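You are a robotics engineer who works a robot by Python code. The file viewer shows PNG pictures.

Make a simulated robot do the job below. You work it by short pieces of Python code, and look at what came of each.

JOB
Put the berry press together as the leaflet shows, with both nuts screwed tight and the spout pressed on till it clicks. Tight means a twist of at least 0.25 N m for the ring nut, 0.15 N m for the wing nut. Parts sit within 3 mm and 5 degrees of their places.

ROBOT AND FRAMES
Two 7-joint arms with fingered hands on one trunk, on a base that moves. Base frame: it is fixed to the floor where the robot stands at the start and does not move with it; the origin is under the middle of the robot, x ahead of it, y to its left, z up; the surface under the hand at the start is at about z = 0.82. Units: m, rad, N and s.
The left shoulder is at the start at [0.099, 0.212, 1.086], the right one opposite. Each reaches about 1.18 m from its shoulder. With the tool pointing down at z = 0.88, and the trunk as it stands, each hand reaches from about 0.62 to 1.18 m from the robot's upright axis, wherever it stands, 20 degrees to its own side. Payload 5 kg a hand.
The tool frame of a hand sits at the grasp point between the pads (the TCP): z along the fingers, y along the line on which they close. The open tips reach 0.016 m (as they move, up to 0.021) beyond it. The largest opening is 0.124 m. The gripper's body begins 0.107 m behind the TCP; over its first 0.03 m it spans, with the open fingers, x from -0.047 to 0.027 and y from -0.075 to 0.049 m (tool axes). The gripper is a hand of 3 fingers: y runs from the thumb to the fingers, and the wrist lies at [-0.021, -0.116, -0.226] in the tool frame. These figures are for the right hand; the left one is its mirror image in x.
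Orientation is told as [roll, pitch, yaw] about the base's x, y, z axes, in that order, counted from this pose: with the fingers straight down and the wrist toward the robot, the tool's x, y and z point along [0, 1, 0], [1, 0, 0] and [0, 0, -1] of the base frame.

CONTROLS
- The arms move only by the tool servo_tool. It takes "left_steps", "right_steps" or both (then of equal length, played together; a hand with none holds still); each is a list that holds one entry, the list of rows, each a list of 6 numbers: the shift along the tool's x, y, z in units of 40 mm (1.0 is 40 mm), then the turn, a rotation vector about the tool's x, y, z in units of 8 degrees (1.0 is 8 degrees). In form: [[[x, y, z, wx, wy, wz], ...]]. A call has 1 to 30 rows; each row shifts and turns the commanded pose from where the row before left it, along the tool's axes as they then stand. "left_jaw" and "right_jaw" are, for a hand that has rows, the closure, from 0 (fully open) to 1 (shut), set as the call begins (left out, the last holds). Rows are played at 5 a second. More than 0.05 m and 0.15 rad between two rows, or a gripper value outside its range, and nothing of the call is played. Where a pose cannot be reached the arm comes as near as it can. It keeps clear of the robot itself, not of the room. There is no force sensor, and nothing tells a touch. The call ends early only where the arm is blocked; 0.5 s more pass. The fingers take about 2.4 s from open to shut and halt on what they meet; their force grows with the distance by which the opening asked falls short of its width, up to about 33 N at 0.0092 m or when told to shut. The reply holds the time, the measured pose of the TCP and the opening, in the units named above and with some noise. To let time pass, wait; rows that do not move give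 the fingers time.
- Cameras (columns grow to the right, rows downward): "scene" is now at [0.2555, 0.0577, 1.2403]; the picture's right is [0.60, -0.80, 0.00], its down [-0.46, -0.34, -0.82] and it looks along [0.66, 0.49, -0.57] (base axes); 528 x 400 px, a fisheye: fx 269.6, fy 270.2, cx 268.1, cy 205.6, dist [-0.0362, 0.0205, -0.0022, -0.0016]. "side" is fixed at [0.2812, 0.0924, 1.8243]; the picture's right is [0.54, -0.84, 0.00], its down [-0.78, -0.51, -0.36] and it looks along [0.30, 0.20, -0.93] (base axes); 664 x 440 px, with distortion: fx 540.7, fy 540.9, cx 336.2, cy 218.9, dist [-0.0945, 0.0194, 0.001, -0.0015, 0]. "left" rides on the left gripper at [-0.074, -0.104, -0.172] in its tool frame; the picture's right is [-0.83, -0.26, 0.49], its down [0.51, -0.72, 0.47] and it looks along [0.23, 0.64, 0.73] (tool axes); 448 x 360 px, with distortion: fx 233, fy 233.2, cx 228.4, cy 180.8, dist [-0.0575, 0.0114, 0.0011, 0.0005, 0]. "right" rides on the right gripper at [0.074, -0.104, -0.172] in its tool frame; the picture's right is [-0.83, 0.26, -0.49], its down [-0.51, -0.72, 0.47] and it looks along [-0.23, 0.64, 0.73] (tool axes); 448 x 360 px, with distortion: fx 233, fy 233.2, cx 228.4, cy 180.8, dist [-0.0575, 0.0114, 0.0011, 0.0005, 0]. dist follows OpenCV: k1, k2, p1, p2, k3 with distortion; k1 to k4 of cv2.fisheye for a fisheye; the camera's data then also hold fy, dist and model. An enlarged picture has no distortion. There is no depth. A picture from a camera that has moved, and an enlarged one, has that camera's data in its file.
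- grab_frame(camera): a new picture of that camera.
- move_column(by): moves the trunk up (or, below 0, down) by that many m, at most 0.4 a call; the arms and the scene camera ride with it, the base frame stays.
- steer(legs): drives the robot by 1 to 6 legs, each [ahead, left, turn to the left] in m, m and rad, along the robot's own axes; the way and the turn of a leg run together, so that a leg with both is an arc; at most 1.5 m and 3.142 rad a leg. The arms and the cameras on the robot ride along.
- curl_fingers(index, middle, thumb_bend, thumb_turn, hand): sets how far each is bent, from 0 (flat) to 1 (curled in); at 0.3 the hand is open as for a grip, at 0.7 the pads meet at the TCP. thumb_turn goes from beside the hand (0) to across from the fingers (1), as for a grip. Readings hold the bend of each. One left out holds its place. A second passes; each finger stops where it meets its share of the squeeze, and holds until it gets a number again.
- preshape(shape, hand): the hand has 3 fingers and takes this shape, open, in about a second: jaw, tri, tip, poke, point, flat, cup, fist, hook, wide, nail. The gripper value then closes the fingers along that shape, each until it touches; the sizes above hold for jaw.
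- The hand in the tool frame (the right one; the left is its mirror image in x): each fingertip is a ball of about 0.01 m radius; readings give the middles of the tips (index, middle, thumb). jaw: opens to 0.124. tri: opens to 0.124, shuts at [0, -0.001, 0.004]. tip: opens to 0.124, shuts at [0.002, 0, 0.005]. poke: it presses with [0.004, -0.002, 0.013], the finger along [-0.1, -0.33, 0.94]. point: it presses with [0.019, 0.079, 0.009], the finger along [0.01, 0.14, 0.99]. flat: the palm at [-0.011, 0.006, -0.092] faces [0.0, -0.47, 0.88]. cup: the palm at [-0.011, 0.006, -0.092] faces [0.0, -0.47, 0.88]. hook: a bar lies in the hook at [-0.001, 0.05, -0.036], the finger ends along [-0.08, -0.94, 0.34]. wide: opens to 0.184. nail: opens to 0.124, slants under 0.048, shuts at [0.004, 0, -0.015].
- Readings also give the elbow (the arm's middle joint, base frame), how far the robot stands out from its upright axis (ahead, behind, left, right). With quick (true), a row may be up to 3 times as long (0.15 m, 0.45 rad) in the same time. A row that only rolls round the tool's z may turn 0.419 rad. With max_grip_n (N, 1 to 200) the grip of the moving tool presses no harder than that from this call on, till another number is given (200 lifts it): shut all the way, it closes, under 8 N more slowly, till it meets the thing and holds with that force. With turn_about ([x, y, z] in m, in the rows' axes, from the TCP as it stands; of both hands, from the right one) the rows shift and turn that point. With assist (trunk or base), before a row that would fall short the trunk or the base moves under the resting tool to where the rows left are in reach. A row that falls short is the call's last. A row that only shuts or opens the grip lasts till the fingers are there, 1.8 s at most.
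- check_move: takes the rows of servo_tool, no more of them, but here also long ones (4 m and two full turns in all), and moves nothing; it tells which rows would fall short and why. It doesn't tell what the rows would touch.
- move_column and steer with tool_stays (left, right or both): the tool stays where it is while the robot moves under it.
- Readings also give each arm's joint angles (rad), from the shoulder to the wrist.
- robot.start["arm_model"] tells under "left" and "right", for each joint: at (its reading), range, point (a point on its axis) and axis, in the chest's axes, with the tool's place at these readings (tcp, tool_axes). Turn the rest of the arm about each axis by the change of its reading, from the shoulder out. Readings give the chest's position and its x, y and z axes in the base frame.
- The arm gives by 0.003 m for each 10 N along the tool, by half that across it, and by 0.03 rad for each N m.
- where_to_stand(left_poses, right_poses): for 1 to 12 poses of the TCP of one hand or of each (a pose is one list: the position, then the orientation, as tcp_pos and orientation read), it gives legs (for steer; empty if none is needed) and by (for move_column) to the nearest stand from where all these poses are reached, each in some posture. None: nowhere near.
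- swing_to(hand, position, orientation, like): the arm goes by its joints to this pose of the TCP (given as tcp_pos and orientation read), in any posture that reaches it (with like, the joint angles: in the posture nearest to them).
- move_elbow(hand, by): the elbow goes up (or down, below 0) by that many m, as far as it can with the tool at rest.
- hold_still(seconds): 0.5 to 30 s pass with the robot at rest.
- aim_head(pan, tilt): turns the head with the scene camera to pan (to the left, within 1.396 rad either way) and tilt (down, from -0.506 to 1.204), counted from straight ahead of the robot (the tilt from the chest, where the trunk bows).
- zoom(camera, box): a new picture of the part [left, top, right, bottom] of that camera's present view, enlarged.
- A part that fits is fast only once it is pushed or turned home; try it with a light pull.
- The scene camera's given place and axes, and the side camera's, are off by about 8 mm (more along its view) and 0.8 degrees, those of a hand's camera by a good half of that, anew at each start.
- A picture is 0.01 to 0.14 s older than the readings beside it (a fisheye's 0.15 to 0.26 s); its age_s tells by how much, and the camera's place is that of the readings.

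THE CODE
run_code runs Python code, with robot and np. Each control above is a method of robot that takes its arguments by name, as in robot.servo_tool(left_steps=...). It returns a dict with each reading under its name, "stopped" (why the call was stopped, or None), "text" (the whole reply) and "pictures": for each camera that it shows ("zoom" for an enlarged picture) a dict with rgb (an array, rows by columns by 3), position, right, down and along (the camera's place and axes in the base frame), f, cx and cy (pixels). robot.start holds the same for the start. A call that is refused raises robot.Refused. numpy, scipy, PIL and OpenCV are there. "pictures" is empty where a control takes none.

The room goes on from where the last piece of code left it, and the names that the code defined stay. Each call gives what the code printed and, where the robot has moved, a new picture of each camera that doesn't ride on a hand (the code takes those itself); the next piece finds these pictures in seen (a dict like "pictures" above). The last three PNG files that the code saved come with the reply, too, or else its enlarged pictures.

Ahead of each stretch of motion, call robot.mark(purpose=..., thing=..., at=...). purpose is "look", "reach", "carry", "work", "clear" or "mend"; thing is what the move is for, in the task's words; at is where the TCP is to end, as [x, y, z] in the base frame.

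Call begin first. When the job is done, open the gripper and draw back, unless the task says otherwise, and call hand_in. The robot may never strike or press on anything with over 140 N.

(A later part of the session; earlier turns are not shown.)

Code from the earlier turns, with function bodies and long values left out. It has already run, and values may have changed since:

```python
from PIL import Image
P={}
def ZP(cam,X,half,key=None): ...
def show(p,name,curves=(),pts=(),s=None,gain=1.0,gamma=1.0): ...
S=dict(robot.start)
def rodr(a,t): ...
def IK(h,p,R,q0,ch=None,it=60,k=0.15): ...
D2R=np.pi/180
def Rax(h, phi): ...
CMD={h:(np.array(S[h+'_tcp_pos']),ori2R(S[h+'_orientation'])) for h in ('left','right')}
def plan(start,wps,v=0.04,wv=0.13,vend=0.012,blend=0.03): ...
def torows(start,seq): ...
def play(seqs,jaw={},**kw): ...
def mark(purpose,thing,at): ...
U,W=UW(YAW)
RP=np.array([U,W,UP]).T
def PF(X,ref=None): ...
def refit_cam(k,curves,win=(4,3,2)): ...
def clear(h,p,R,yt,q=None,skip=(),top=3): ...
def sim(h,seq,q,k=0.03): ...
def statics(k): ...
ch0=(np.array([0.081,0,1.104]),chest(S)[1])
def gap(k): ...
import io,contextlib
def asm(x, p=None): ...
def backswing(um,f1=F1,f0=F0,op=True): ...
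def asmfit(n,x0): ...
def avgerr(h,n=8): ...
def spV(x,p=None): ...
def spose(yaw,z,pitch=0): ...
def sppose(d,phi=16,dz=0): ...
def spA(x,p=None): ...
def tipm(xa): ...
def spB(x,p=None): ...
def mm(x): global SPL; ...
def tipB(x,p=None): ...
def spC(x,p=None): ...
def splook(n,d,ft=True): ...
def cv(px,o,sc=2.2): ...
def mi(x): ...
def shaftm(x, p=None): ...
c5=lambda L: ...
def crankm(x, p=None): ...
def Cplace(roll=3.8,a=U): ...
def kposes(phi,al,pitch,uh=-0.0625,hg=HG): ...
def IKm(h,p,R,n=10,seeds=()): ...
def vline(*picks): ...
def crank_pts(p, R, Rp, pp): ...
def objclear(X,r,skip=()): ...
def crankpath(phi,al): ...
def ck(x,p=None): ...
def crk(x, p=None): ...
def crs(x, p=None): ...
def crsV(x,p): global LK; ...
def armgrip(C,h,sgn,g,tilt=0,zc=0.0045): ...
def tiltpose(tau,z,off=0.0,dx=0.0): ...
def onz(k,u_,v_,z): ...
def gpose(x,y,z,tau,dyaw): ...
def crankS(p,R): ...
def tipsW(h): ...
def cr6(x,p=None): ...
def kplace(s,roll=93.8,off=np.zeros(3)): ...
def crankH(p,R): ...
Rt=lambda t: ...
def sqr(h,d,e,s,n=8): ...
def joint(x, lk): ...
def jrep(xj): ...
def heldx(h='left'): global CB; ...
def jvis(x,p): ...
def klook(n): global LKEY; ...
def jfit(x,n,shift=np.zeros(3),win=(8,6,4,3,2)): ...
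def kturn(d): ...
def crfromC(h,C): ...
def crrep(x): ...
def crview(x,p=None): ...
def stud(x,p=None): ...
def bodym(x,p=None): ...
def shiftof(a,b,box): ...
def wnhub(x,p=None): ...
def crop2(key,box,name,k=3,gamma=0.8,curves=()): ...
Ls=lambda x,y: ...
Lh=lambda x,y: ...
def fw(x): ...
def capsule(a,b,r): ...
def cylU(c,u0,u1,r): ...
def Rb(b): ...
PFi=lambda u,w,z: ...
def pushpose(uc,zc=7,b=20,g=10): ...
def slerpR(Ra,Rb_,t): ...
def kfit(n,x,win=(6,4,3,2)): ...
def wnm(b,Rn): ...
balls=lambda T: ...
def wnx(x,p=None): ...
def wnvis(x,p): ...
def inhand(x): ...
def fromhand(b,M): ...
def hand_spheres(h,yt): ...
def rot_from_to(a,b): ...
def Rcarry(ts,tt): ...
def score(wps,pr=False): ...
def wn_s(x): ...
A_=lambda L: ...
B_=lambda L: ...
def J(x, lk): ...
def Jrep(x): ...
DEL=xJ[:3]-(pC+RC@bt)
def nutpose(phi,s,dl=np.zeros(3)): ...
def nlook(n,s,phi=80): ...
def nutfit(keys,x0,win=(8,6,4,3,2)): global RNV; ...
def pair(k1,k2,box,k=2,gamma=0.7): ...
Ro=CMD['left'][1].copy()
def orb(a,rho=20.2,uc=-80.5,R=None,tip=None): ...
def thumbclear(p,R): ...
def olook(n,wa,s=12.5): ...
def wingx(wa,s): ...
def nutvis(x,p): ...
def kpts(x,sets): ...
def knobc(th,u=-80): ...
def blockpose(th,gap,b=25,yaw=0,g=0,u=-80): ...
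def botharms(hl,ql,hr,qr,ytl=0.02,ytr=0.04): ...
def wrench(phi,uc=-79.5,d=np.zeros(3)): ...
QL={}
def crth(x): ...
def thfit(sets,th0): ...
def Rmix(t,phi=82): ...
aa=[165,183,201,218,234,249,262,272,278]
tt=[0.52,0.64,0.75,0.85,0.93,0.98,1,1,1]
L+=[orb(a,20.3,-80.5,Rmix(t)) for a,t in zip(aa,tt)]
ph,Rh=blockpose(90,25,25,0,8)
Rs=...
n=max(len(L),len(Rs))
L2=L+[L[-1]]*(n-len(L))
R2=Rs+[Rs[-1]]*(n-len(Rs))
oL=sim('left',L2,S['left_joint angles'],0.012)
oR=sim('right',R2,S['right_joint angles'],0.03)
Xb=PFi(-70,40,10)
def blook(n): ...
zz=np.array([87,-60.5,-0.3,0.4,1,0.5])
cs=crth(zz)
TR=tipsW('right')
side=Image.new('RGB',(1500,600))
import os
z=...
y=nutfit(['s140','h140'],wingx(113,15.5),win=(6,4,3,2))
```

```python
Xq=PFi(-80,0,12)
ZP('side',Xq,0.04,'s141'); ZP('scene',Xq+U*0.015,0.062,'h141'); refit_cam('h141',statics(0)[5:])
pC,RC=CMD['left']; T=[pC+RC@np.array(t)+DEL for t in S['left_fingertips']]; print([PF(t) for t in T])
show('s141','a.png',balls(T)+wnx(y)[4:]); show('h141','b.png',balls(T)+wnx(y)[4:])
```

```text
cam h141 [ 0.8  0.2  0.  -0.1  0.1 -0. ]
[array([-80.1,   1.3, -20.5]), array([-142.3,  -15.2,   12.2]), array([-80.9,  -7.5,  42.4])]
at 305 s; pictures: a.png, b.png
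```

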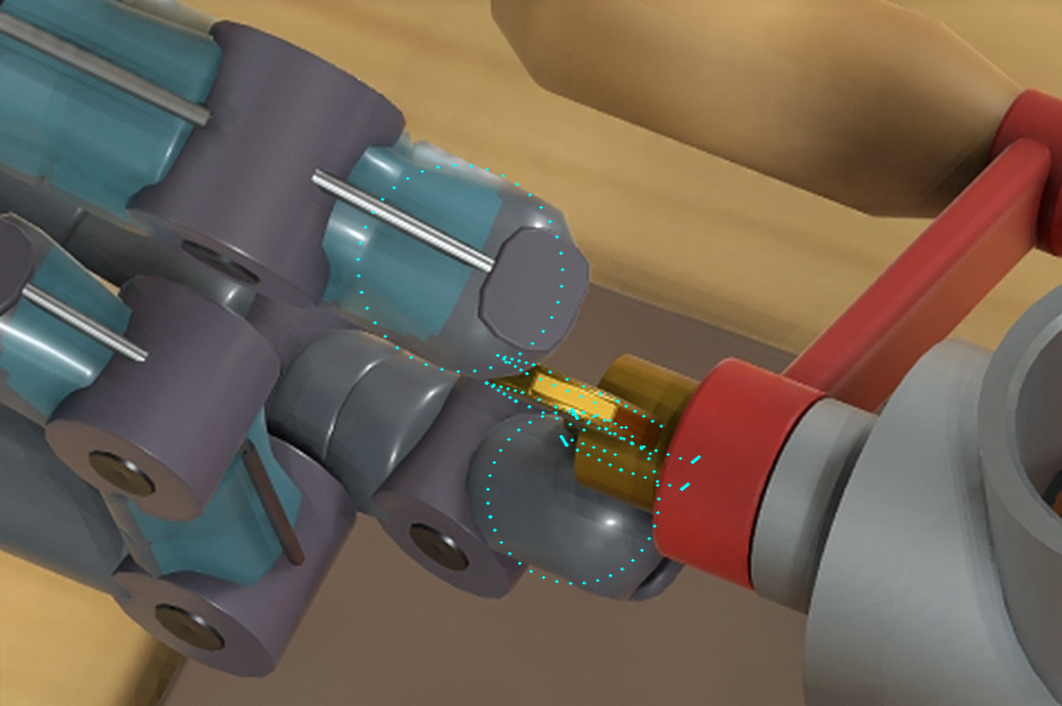

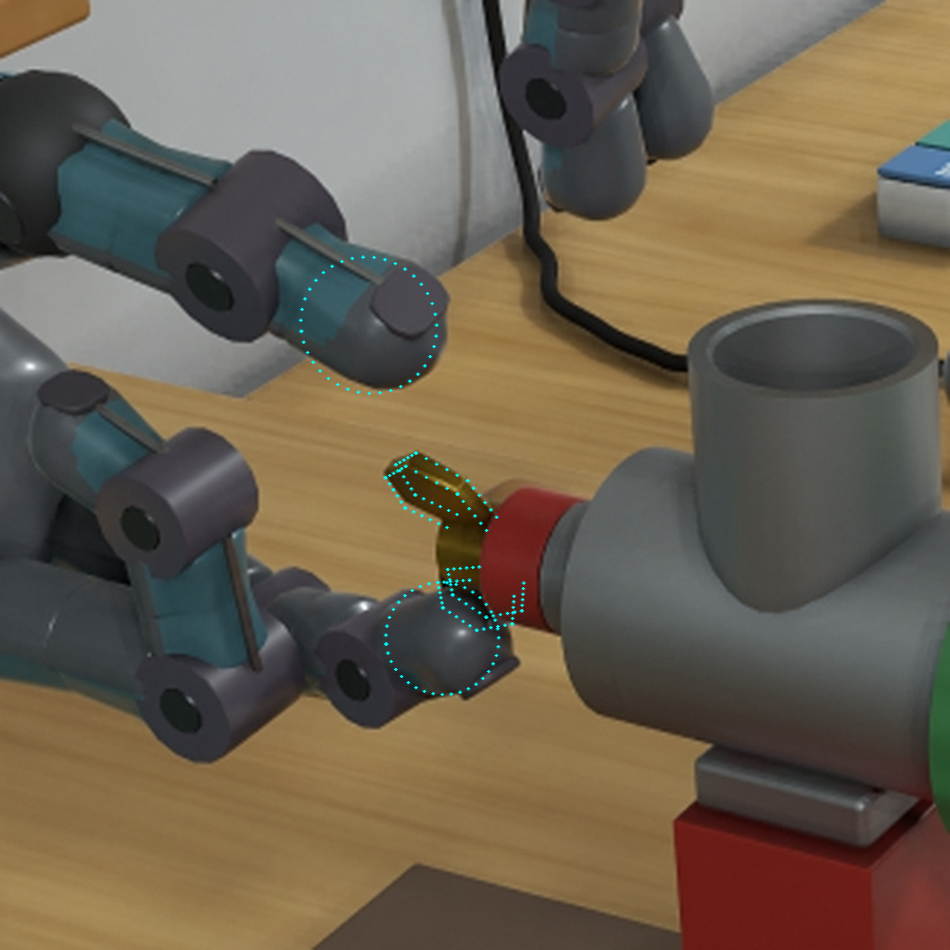

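```python
DEL=RP@np.array([-1.0,1.7,-1.2])/1000; AXC=PFi(0,0.3,0.2)
def blk(th,gap=0):
    p,R=blockpose(th,gap-4,25,0,8); return p+W*0.003,R
q=S['right_joint angles']
for th,gap in((70,30),(70,10),(70,0),(60,0),(50,0),(40,0)):
    p,R=blk(th,gap); q,e,m,pts=IK('right',p,R,q,ch0,it=12,k=0.012)
    print(th,gap,'m%.2f'%m,np.round(pts[3],2),clear('right',p,R,0.04,q,('knob','karm'),4),botharms(wrench(82),QL[78],(p,R),q,0.017),botharms(wrench(30),QL[40],(p,R),q,0.017))
```

```text
70 30 m0.31 [ 0.57 -0.13  1.08] [(37, 'barrel', 'thumb2'), (37, 'wdisc', 'idx2'), (38, 'neck', 'thumb0'), (42, 'screen', 'thumb1')] (43, 'thumb3', 'idx1') (27, 'idx1', 'idx2')
70 10 m0.30 [ 0.57 -0.13  1.06] [(34, 'wdisc', 'idx1'), (35, 'barrel', 'thumb1'), (35, 'neck', 'palm0'), (37, 'screen', 'thumb1')] (42, 'thumb3', 'idx1') (20, 'idx1', 'idx2')
70 0 m0.30 [ 0.57 -0.13  1.06] [(27, 'neck', 'palm0'), (33, 'barrel', 'thumb1'), (33, 'wdisc', 'idx1'), (35, 'screen', 'thumb0')] (41, 'thumb3', 'idx1') (19, 'idx1', 'idx2')
60 0 m0.31 [ 0.57 -0.13  1.05] [(13, 'neck', 'palm0'), (24, 'barrel', 'thumb0'), (24, 'wdisc', 'idx1'), (25, 'screen', 'thumb0')] (32, 'thumb3', 'idx0') (9, 'idx1', 'idx1')
50 0 m0.33 [ 0.57 -0.14  1.04] [(-1, 'neck', 'palm0'), (12, 'wdisc', 'idx0'), (14, 'barrel', 'thumb0'), (15, 'screen', 'thumb0')] (22, 'idx2', 'idx1') (1, 'idx1', 'idx1')
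40 0 m0.34 [ 0.57 -0.15  1.04] [(-13, 'neck', 'palm0'), (0, 'wdisc', 'idx0'), (2, 'barrel', 'thumb0'), (3, 'screen', 'thumb0')] (10, 'idx2', 'idx1') (-6, 'idx2', 'idx1')
at 305 s; pictures: none, as the robot has not moved
```

```python
def blk(th,gap=0):
    p,R=blockpose(th,gap-4,25,0,4); return p+W*0.0015,R
TH=76
q=S['right_joint angles']; p,R=blk(TH); q,e,m,pts=IK('right',p,R,q,ch0,it=15,k=0.012); print(round(m,2),clear('right',p,R,0.04,q,('knob','karm'),3),botharms(wrench(30),QL[40],(p,R),q,0.017))
def wrench(phi,uc=-78.3,yo=0):
    R=Rax('left',phi); n=rodr(U,(82-phi)*D2R)@(RP@np.array([0,0.8,0.65]))/1000
    return AXC+U*uc/1000-R@np.array([-0.0007,yo/1000,0.0045])-DEL+n,R
pC,RC=CMD['left']; pw,Rw_=wrench(82); print('shift in tool',np.round(RC.T@(pw-pC)*1000,1))
pA=pC+RP@np.array([0.3,5.0,-2.3])/1000
Rs=plan(CMD['right'],[blk(TH,6)],v=0.02,vend=0.008); Ls_=[(pC+(pA-pC)*t,RC) for t in np.linspace(0,1,len(Rs)+1)[1:]]
print(len(Rs), robot.check_move(left_steps=[torows(CMD['left'],[wrench(82),wrench(55),wrench(30)])],right_steps=[torows(CMD['right'],[blk(TH)]*3)])['text'])
mark('reach','crank',blk(TH)[0])
r=play({'left':Ls_,'right':Rs},{})
mark('reach','wing nut',pw)
pm=pw+W*0.002
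r=play({'left':[(pm,RC),(pw+W*0.001,RC),(pw,RC)]+[(pw,RC)]*3,'right':[blk(TH,g_) for g_ in (5,3,1,0,0,0)]},{'left':0.852},max_grip_n=28)
print(S['left_fingertips'],S['right_fingertips']); eL0=avgerr('left',1); eR0=avgerr('right',1)
def wlook(n,th=None,wa=None):
    blook(n); cs=[]
    if th is not None: cs+=crth(np.array([th,-61.3,0,0.2,0,0]))[3:]
    if wa is not None: cs+=wnx(wingx(wa,15.1))[4:]
    show('s%d'%n,'a.png',cs); show('h%d'%n,'b.png',cs); side=Image.new('RGB',(1500,600))
    for i,k in enumerate('lr'):
        a=np.asarray(P[k+str(n)]['rgb']).astype(float)/255; side.paste(Image.fromarray((a**0.7*255).astype(np.uint8)).resize((750,600),Image.LANCZOS),(750*i,0))
    side.save('c.png')
wlook(142,TH,131)
```

```text
0.28 [(39, 'wdisc', 'idx1'), (40, 'barrel', 'thumb1'), (42, 'neck', 'palm0')] (24, 'idx1', 'idx2')
shift in tool [-2.1 11.3 -0. ]
3 every row is in reach
left fingertips at the last pose, as now bent (base frame): [[0.673, 0.483, 0.955], [0.625, 0.537, 0.963], [0.619, 0.474, 0.987]]
right fingertips at the last pose, as now bent (base frame): [[0.716, 0.498, 0.968], [0.74, 0.503, 0.97], [0.741, 0.426, 0.936]]
left t 306.3 tcp [0.6453 0.4836 0.9801] err mm [-0.7 -1.1  1.9] rot deg [-0.05  0.16 -0.21] w 0.0408 q [-0.014, 1.538, 0.682, 1.655, 2.442, -1.316, 1.648] elbow [0.1248, 0.6901, 1.0764] chest [0.0829, -0.0002, 1.0968] [-0.0034, -0.0049, 0.0] stopped None
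right t 306.3 tcp [0.7308 0.4608 0.962 ] err mm [-1.5  0.3  1.8] rot deg [ 0.06 -0.31  0.13] w 0.0609 q [2.175, -0.115, -1.443, 1.047, 2.201, -0.803, -0.922] elbow [0.5695, -0.1232, 1.0781] chest [0.0829, -0.0002, 1.0968] [-0.0034, -0.0049, 0.0] stopped None
left t 308.0 tcp [0.6442 0.4842 0.9713] err mm [-0.4 -0.5  1.6] rot deg [-0.08 -0.08  0.01] w 0.0132 q [-0.017, 1.529, 0.674, 1.662, 2.435, -1.304, 1.637] elbow [0.1235, 0.6928, 1.073] chest [0.083, 0.0003, 1.0968] [-0.0034, -0.0049, 0.0] stopped None
right t 308.0 tcp [0.7319 0.4631 0.9566] err mm [-0.9  2.5  2.4] rot deg [ 0.07 -0.09  0.28] w 0.0614 q [2.168, -0.119, -1.442, 1.042, 2.199, -0.803, -0.929] elbow [0.5707, -0.1212, 1.0743] chest [0.083, 0.0003, 1.0968] [-0.0034, -0.0049, 0.0] stopped None
[[-0.0032, 0.0099, 0.0047], [0.0114, -0.0044, -0.0682], [-0.0021, -0.0099, 0.0013]] [[0.0091, 0.0411, 0.005], [-0.0159, 0.0413, 0.0055], [0.0, -0.0422, 0.003]]
err in press frame mm/deg [ 0.43 -1.75  0.74 -0.05 -0.11 -0.04] sd [0. 0. 0. 0. 0. 0.]
err in press frame mm/deg [-4.02 -0.22  1.93 -0.06  0.06  0.26] sd [0. 0. 0. 0. 0. 0.]
at 308 s; pictures: scene, side, a.png, b.png, c.png
```

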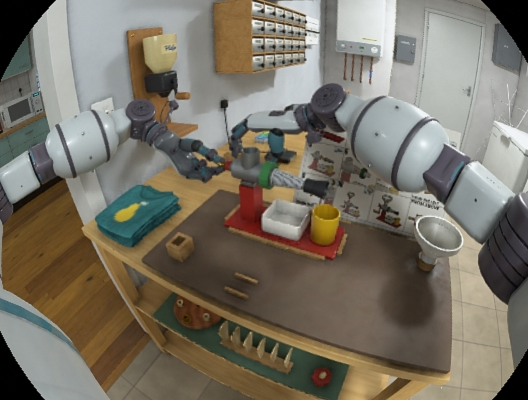

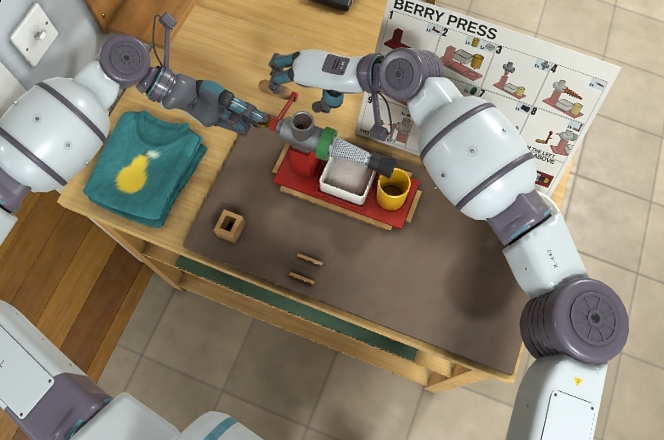

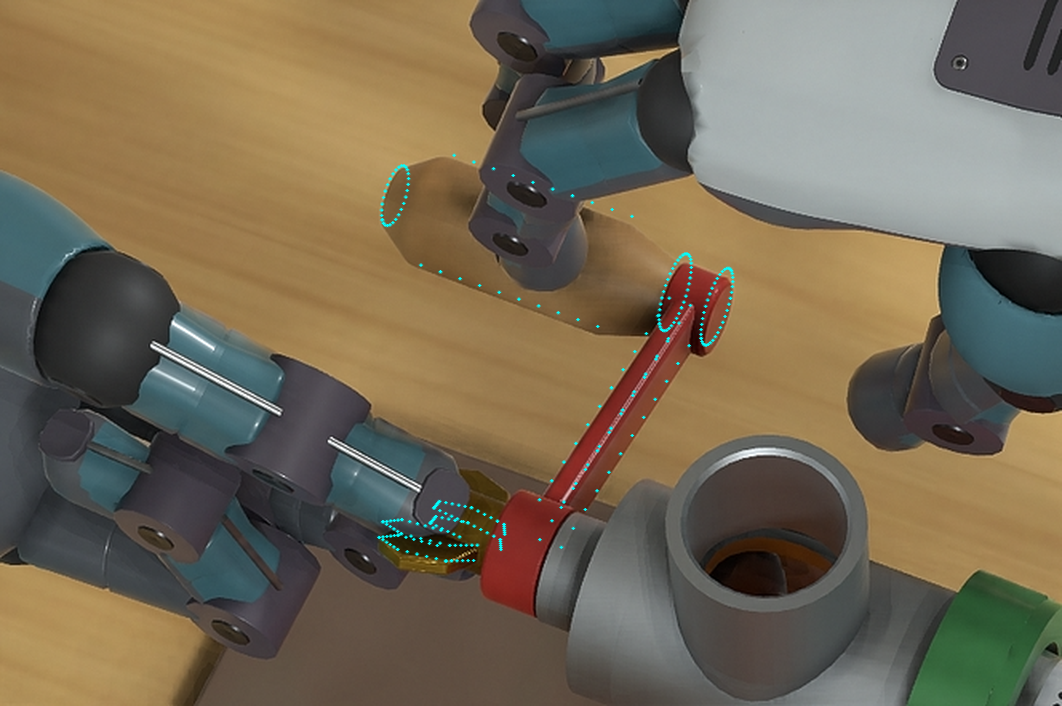

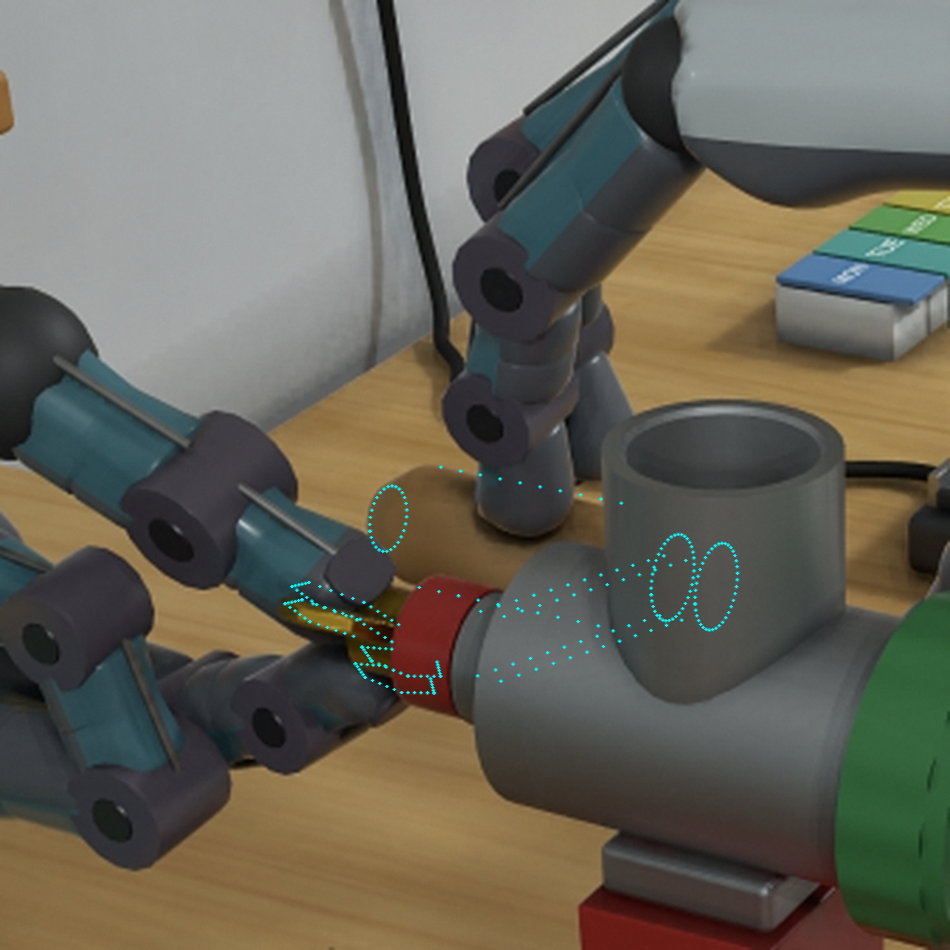

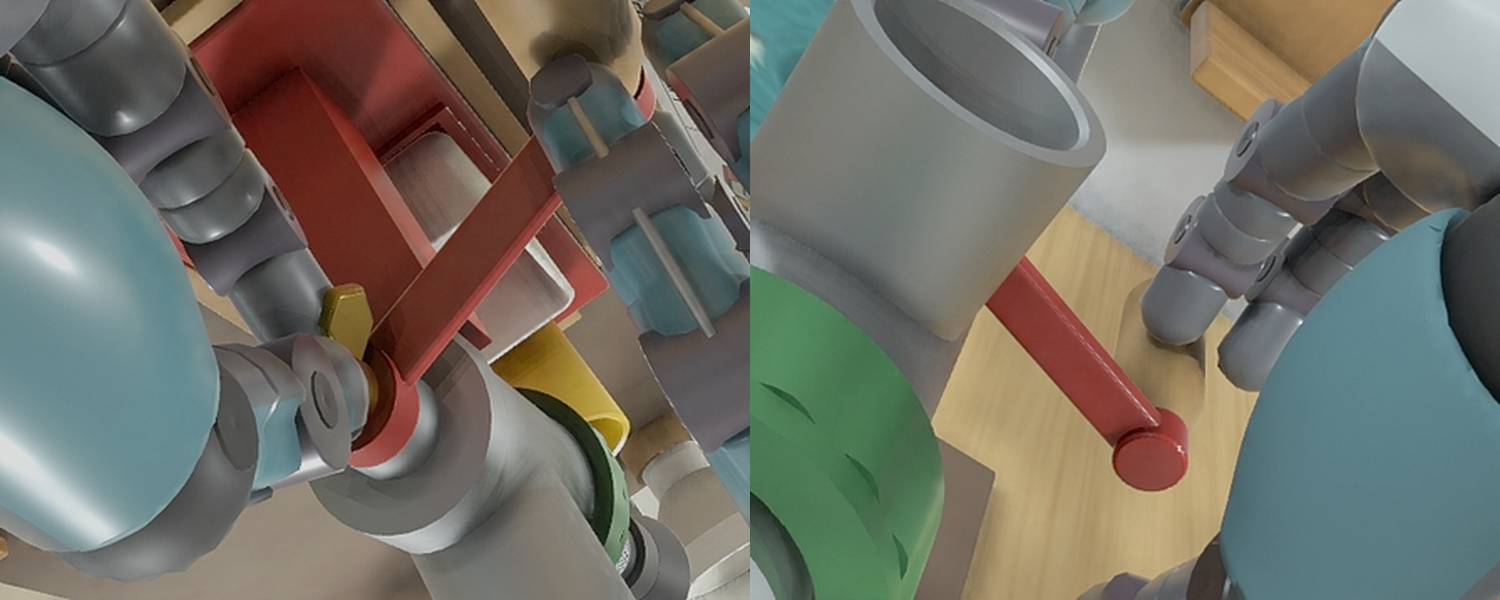

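```python
print(r['text'])
ZP('side',PFi(-78,0,0),0.032,'s143'); ZP('scene',PFi(-72,0,0),0.05,'h143'); ZP('left',PFi(-75,0,0),0.035,'l143')
pC,RC=CMD['left']; T=[pC+RC@np.array(t)+DEL for t in ([-0.002,0.017,0.005],[0,0,0],[0,-0.017,0.003])]
show('s143','a.png',balls(T),gamma=0.8); show('h143','b.png',balls(T),gamma=0.7); show('l143','c.png',gamma=0.7)
```

```text
clock: 308.0
left_tcp_pos: [0.6442, 0.4842, 0.9713]
left_orientation: [-1.582, 1.43, 0.178]
left_gripper_width: 0.0132
left_shape: tip
left_bend: [0.7, 1.0, 0.66, 1.0]
left_fingertips: [[-0.0032, 0.0099, 0.0047], [0.0114, -0.0044, -0.0682], [-0.0021, -0.0099, 0.0013]]
left_joint angles: [-0.017, 1.529, 0.674, 1.662, 2.435, -1.304, 1.637]
left_elbow: [0.1235, 0.6928, 1.073]
right_tcp_pos: [0.7319, 0.4631, 0.9566]
right_orientation: [-0.079, -0.436, 1.798]
right_gripper_width: 0.0614
right_shape: jaw
right_bend: [0.5, 0.5, 0.51, 1.0]
right_fingertips: [[0.0091, 0.0411, 0.005], [-0.0159, 0.0413, 0.0055], [0.0, -0.0422, 0.003]]
right_joint angles: [2.168, -0.119, -1.442, 1.042, 2.199, -0.803, -0.929]
right_elbow: [0.5707, -0.1212, 1.0743]
left joints allow a turn about the tool's z of: [3.665, -1.222]
right joints allow a turn about the tool's z of: [1.047, -0.698]
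trunk travel left (down, up): [-0.275, 0.288]
robot x, y, heading: [-0.0034, -0.0049, 0.0]
stands out: [0.85, 0.297, 0.816, 0.285]
chest position: [0.083, 0.0003, 1.0968]
chest axes: [[0.8072, -0.0001, -0.5903], [-0.0002, 1.0, -0.0004], [0.5903, 0.0004, 0.8072]]
head pan, tilt: [0.639, 0.609]
at 308 s; pictures: a.png, b.png, c.png
```

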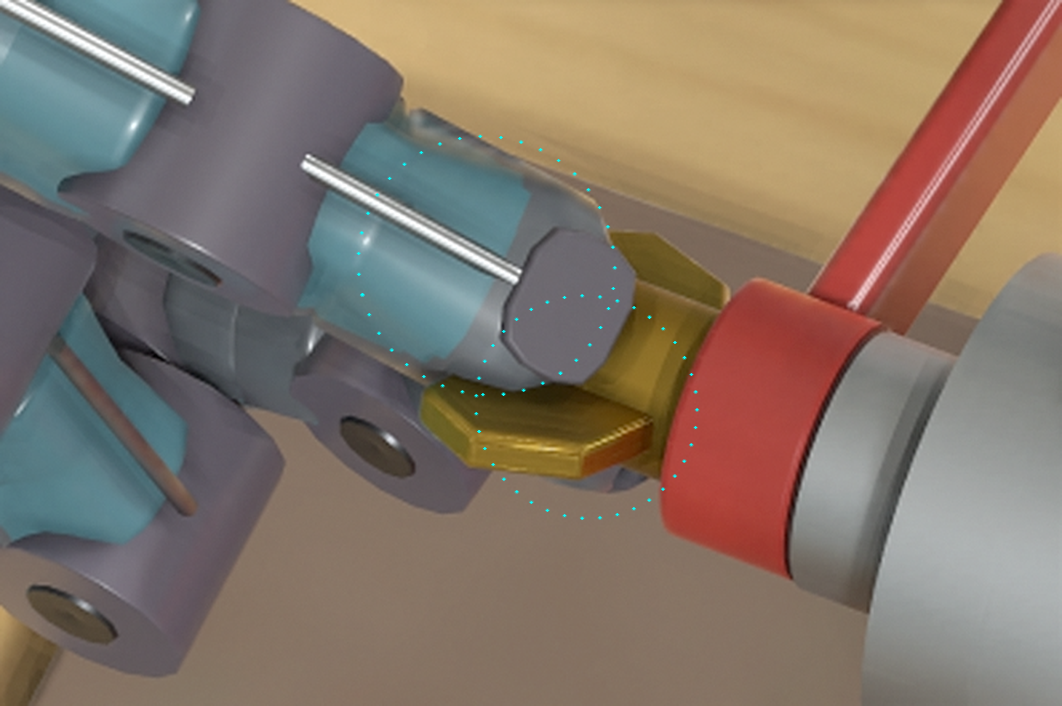

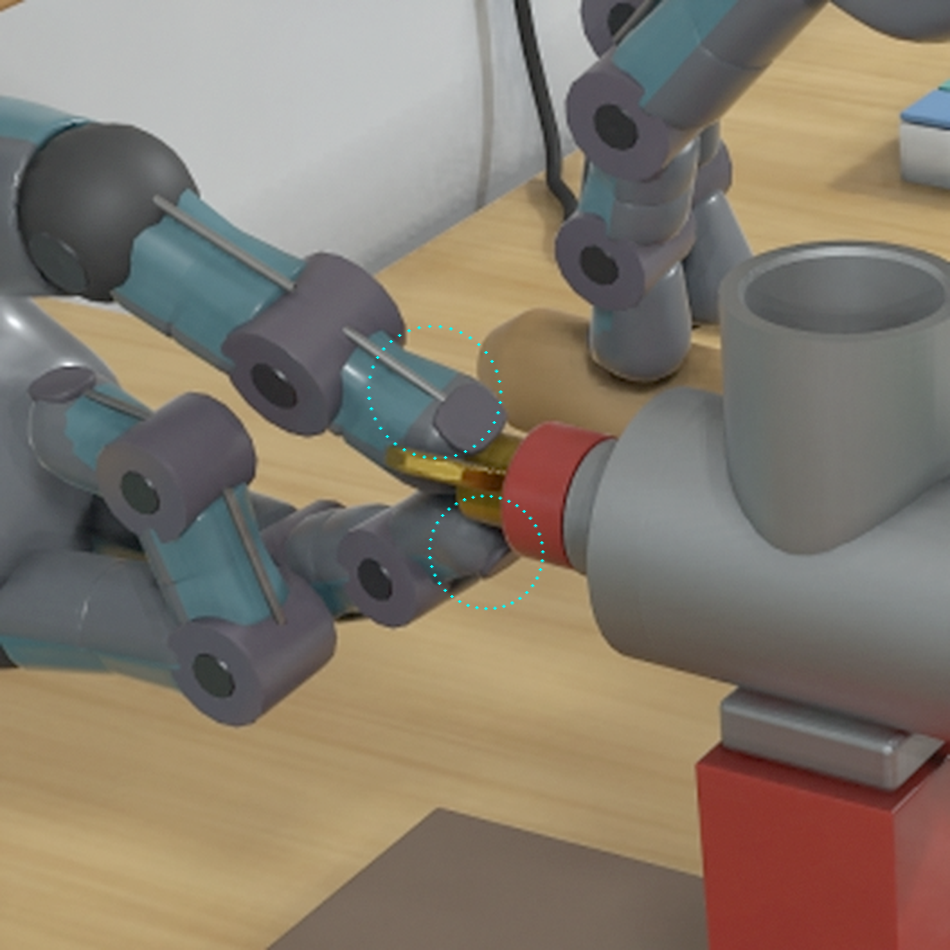

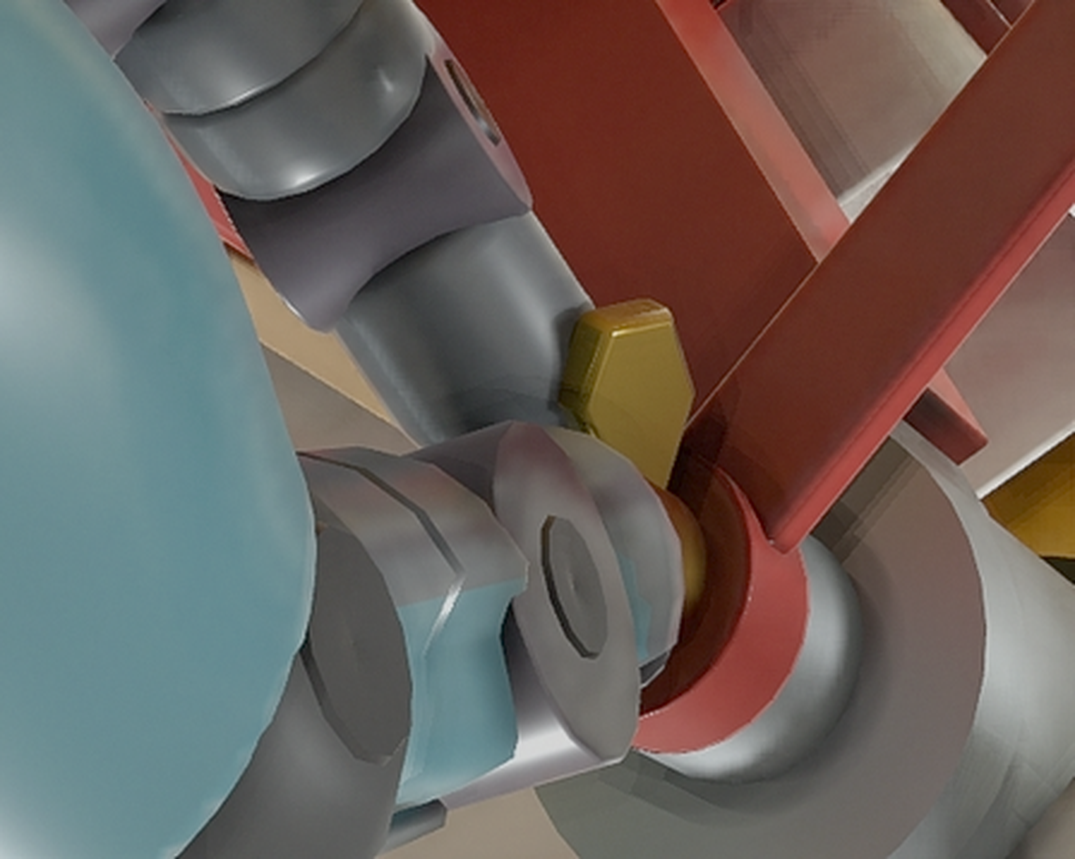

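```python
mark('mend','wing nut',wrench(82,-73)[0])
r=play({'left':[CMD['left']]*3+[wrench(82,u_) for u_ in (-76.5,-74.7,-73,-73,-73)]},{'left':0.80})
print(S['left_fingertips'],S['left_bend'],S['right_fingertips']); eL0=avgerr('left',1); eR0=avgerr('right',1)
def tlook(n,yt=0.017):
    ZP('side',PFi(-74,4,0),0.036,'s%d'%n); ZP('scene',PFi(-68,10,0),0.055,'h%d'%n); ZP('left',PFi(-72,5,0),0.04,'l%d'%n)
    with contextlib.redirect_stdout(io.StringIO()): refit_cam('h%d'%n,statics(0)[5:])
    pC,RC=CMD['left']; T=[pC+RC@np.array(t)+DEL for t in S['left_fingertips']]
    show('s%d'%n,'a.png',balls(T),gamma=0.8); show('h%d'%n,'b.png',balls(T),gamma=0.7); show('l%d'%n,'c.png',gamma=0.7)
tlook(144)
```

```text
left t 310.9 tcp [0.6473 0.4772 0.9726] err mm [ 1.7 -2.3  2.9] rot deg [ 0.02 -0.12 -0.27] w 0.0235 q [-0.017, 1.536, 0.668, 1.669, 2.44, -1.29, 1.641] elbow [0.1262, 0.6892, 1.0726] chest [0.0829, -0.0001, 1.0968] [-0.0034, -0.0049, 0.0] stopped None
[[-0.0015, 0.0192, 0.0047], [0.0132, -0.0048, -0.0631], [-0.0005, -0.021, 0.0034]] [0.63, 0.96, 0.63, 1.0] [[0.0091, 0.0411, 0.005], [-0.0159, 0.0413, 0.0055], [0.0, -0.0422, 0.003]]
err in press frame mm/deg [ 1.37 -0.2   1.59  0.12  0.11 -0.18] sd [0. 0. 0. 0. 0. 0.]
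err in press frame mm/deg [-3.82 -0.16  2.08 -0.03  0.03  0.22] sd [0. 0. 0. 0. 0. 0.]
at 311 s; pictures: scene, side, a.png, b.png, c.png
```

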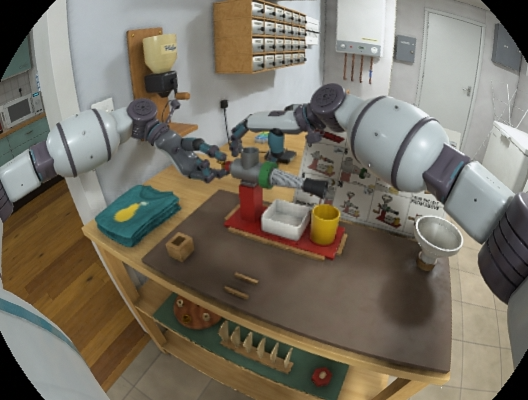

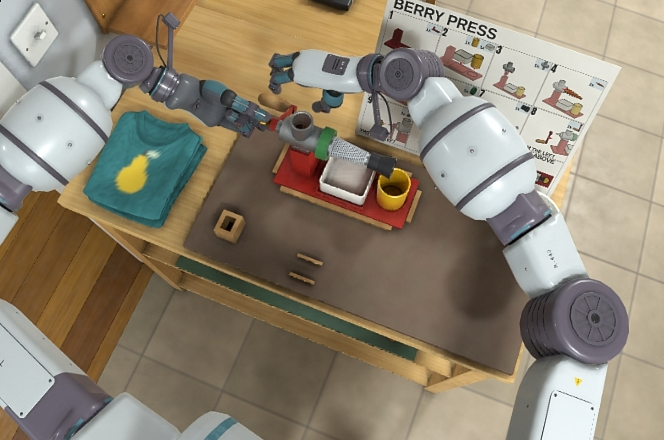

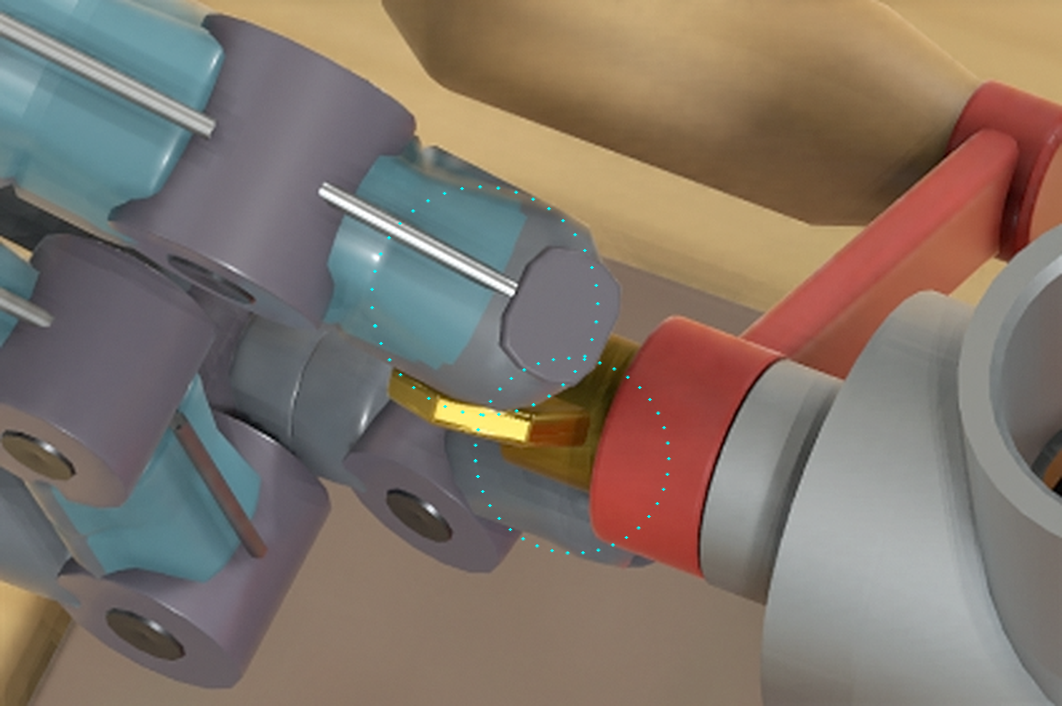

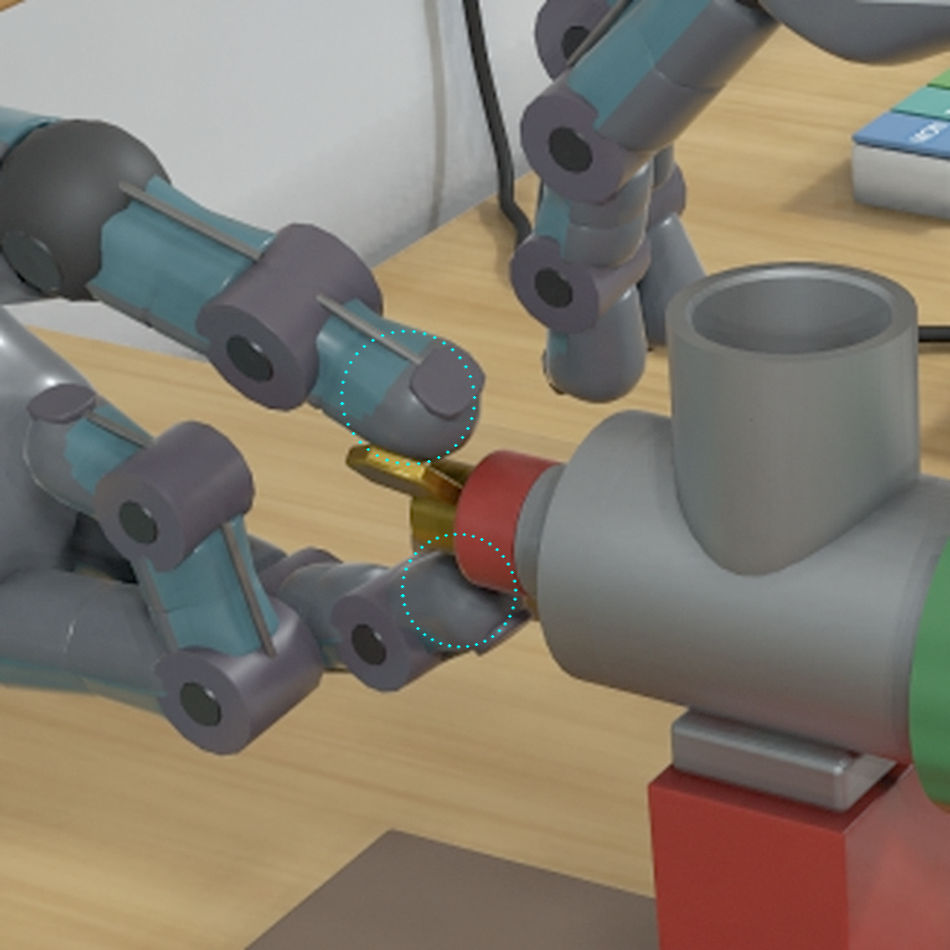

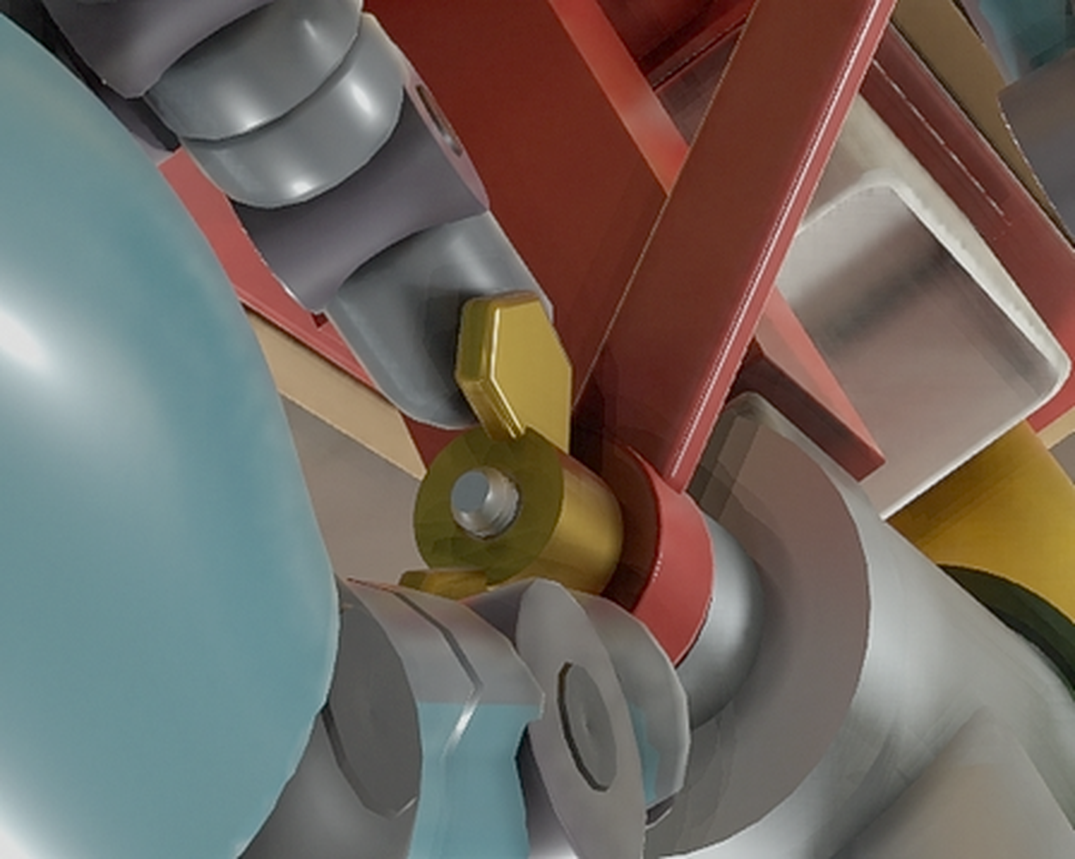

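```python
mark('work','wing nut',wrench(40,-73)[0])
r=play({'left':[wrench(82,-72.5)]*5},{'left':1.0},max_grip_n=12)
print(S['left_fingertips'],S['left_bend'],S['right_fingertips']); eL0=avgerr('left',1); eR0=avgerr('right',1)
tlook(145)
```

```text
left t 312.6 tcp [0.6473 0.4773 0.9724] err mm [ 1.6 -1.8  2.7] rot deg [ 0.03 -0.12 -0.04] w 0.0198 q [-0.017, 1.536, 0.668, 1.669, 2.438, -1.29, 1.641] elbow [0.1262, 0.6892, 1.0726] chest [0.0829, -0.0001, 1.0968] [-0.0034, -0.0049, 0.0] stopped None
[[-0.0032, 0.0158, 0.0038], [0.0113, -0.0033, -0.0711], [-0.0016, -0.0166, 0.0029]] [0.66, 1.0, 0.64, 1.0] [[0.0091, 0.0411, 0.005], [-0.0159, 0.0413, 0.0055], [0.0, -0.0422, 0.003]]
err in press frame mm/deg [ 0.83 -0.21  1.43  0.09  0.14 -0.16] sd [0. 0. 0. 0. 0. 0.]
err in press frame mm/deg [-3.8  -0.07  2.07 -0.03  0.03  0.22] sd [0. 0. 0. 0. 0. 0.]
at 313 s; pictures: scene, side, a.png, b.png, c.png
```

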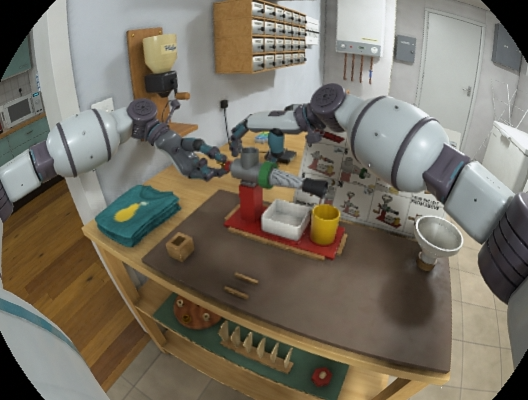

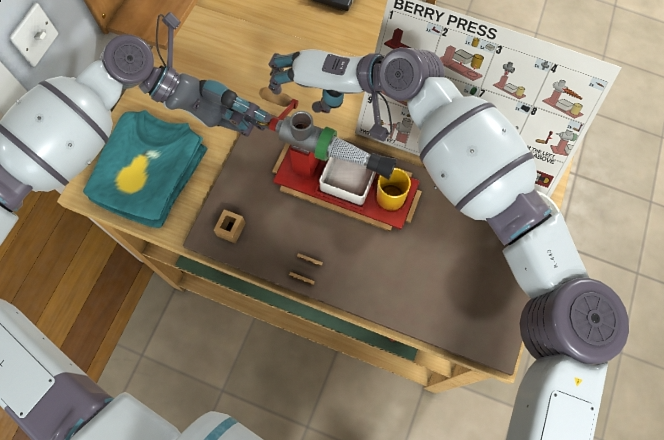

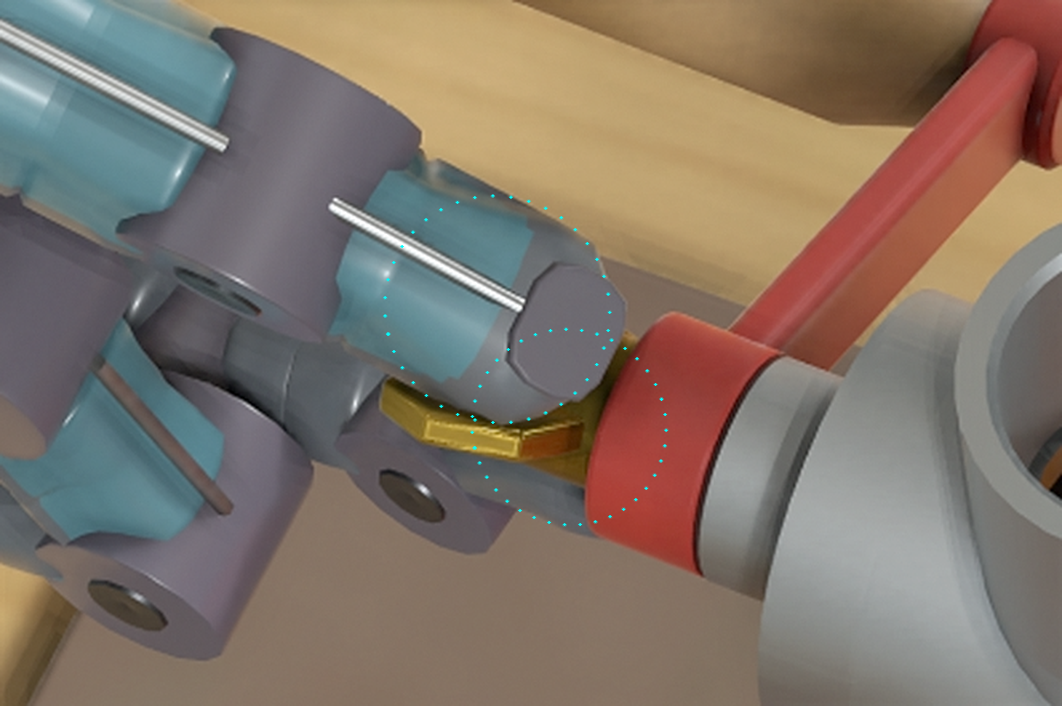

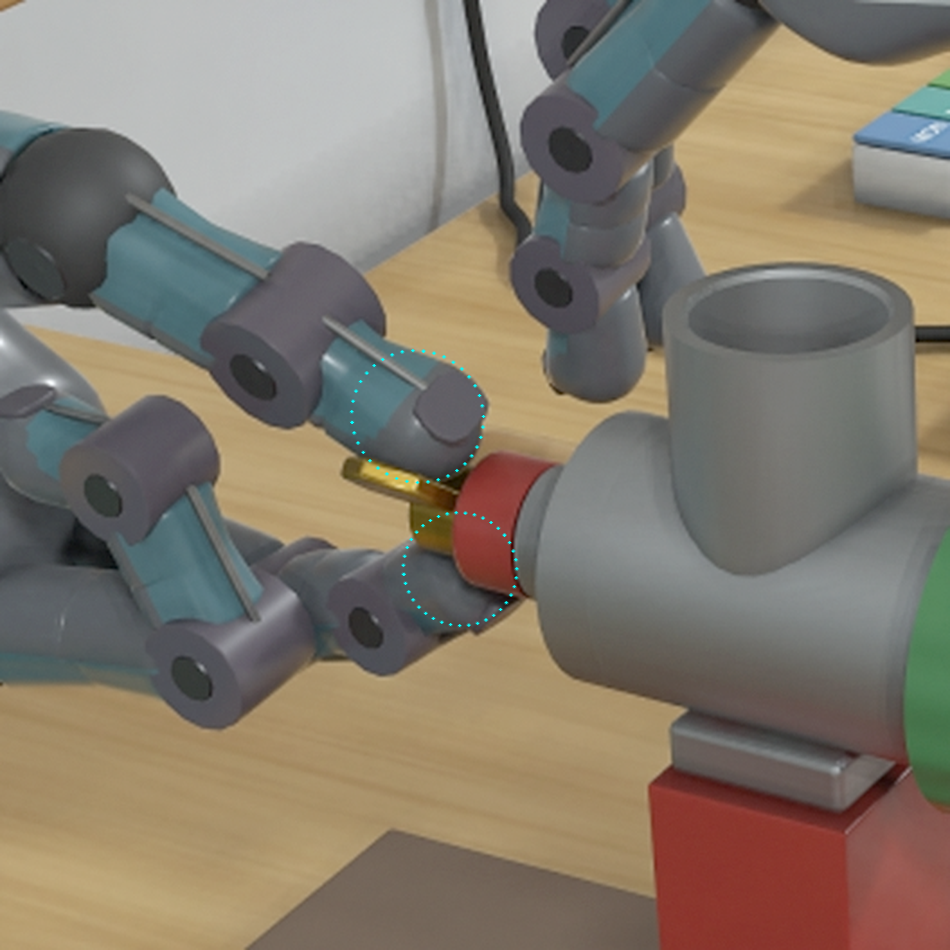

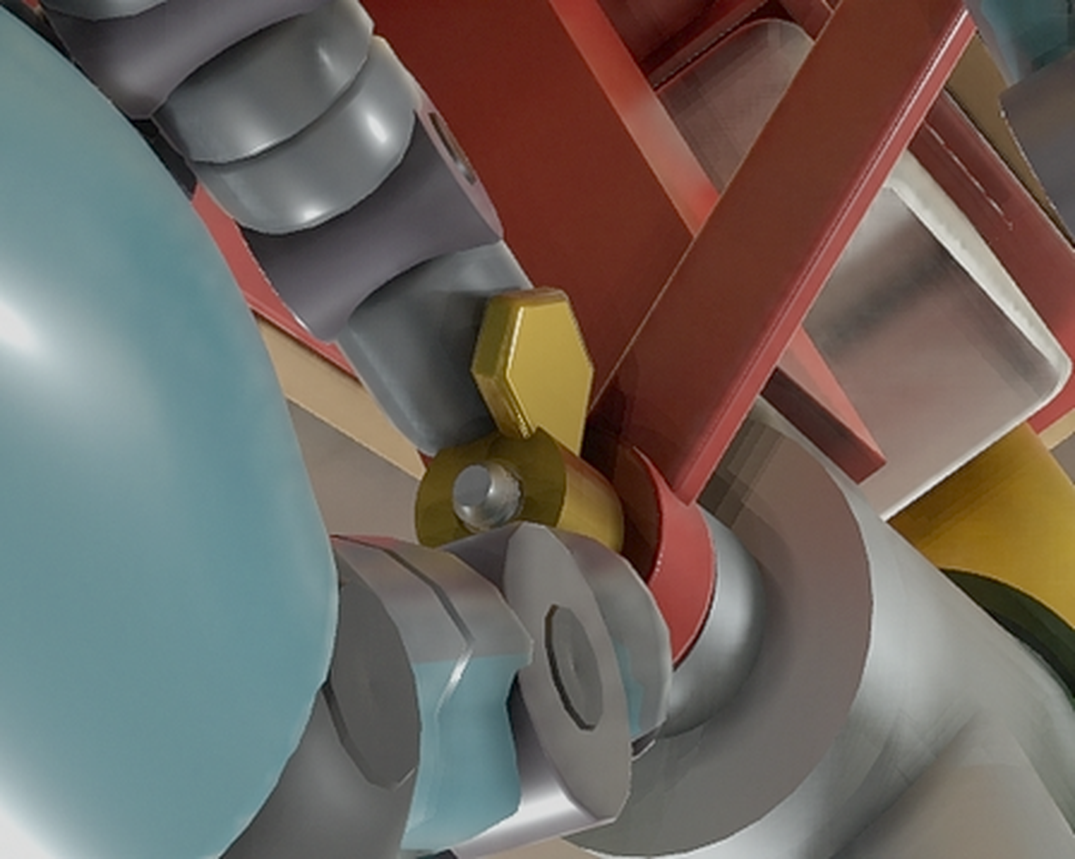

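```python
def state(n):
    tlook(n); ZP('side',Xb,0.075,'sb%d'%n)
    print('L tips',S['left_fingertips'][0],S['left_fingertips'][2],'R tips',S['right_fingertips'][:2]); avgerr('left',1); avgerr('right',1)
    show('sb%d'%n,'a.png',gamma=0.8)
r=play({'left':[wrench(ph_,-72.5) for ph_ in (78,72,66,60,55,53,53,53)]},{})
state(146)
```

```text
left t 314.7 tcp [0.647  0.477  0.9711] err mm [ 1.6 -2.   1.5] rot deg [ 0.22  0.1  -0.14] w 0.0173 q [-0.021, 1.372, 0.733, 1.792, 2.325, -1.031, 1.297] elbow [0.0744, 0.6858, 1.012] chest [0.0838, 0.0002, 1.0957] [-0.0034, -0.0049, 0.0] stopped None
L tips [-0.0026, 0.0156, 0.0047] [-0.0031, -0.0152, 0.0018] R tips [[0.0091, 0.0411, 0.005], [-0.0159, 0.0413, 0.0055]]
err in press frame mm/deg [ 1.29  0.14  1.03 -0.11  0.27 -0.03] sd [0. 0. 0. 0. 0. 0.]
err in press frame mm/deg [-2.5  -0.3   3.05  0.18  0.12  0.13] sd [0. 0. 0. 0. 0. 0.]
at 315 s; pictures: scene, side, b.png, c.png, a.png
```

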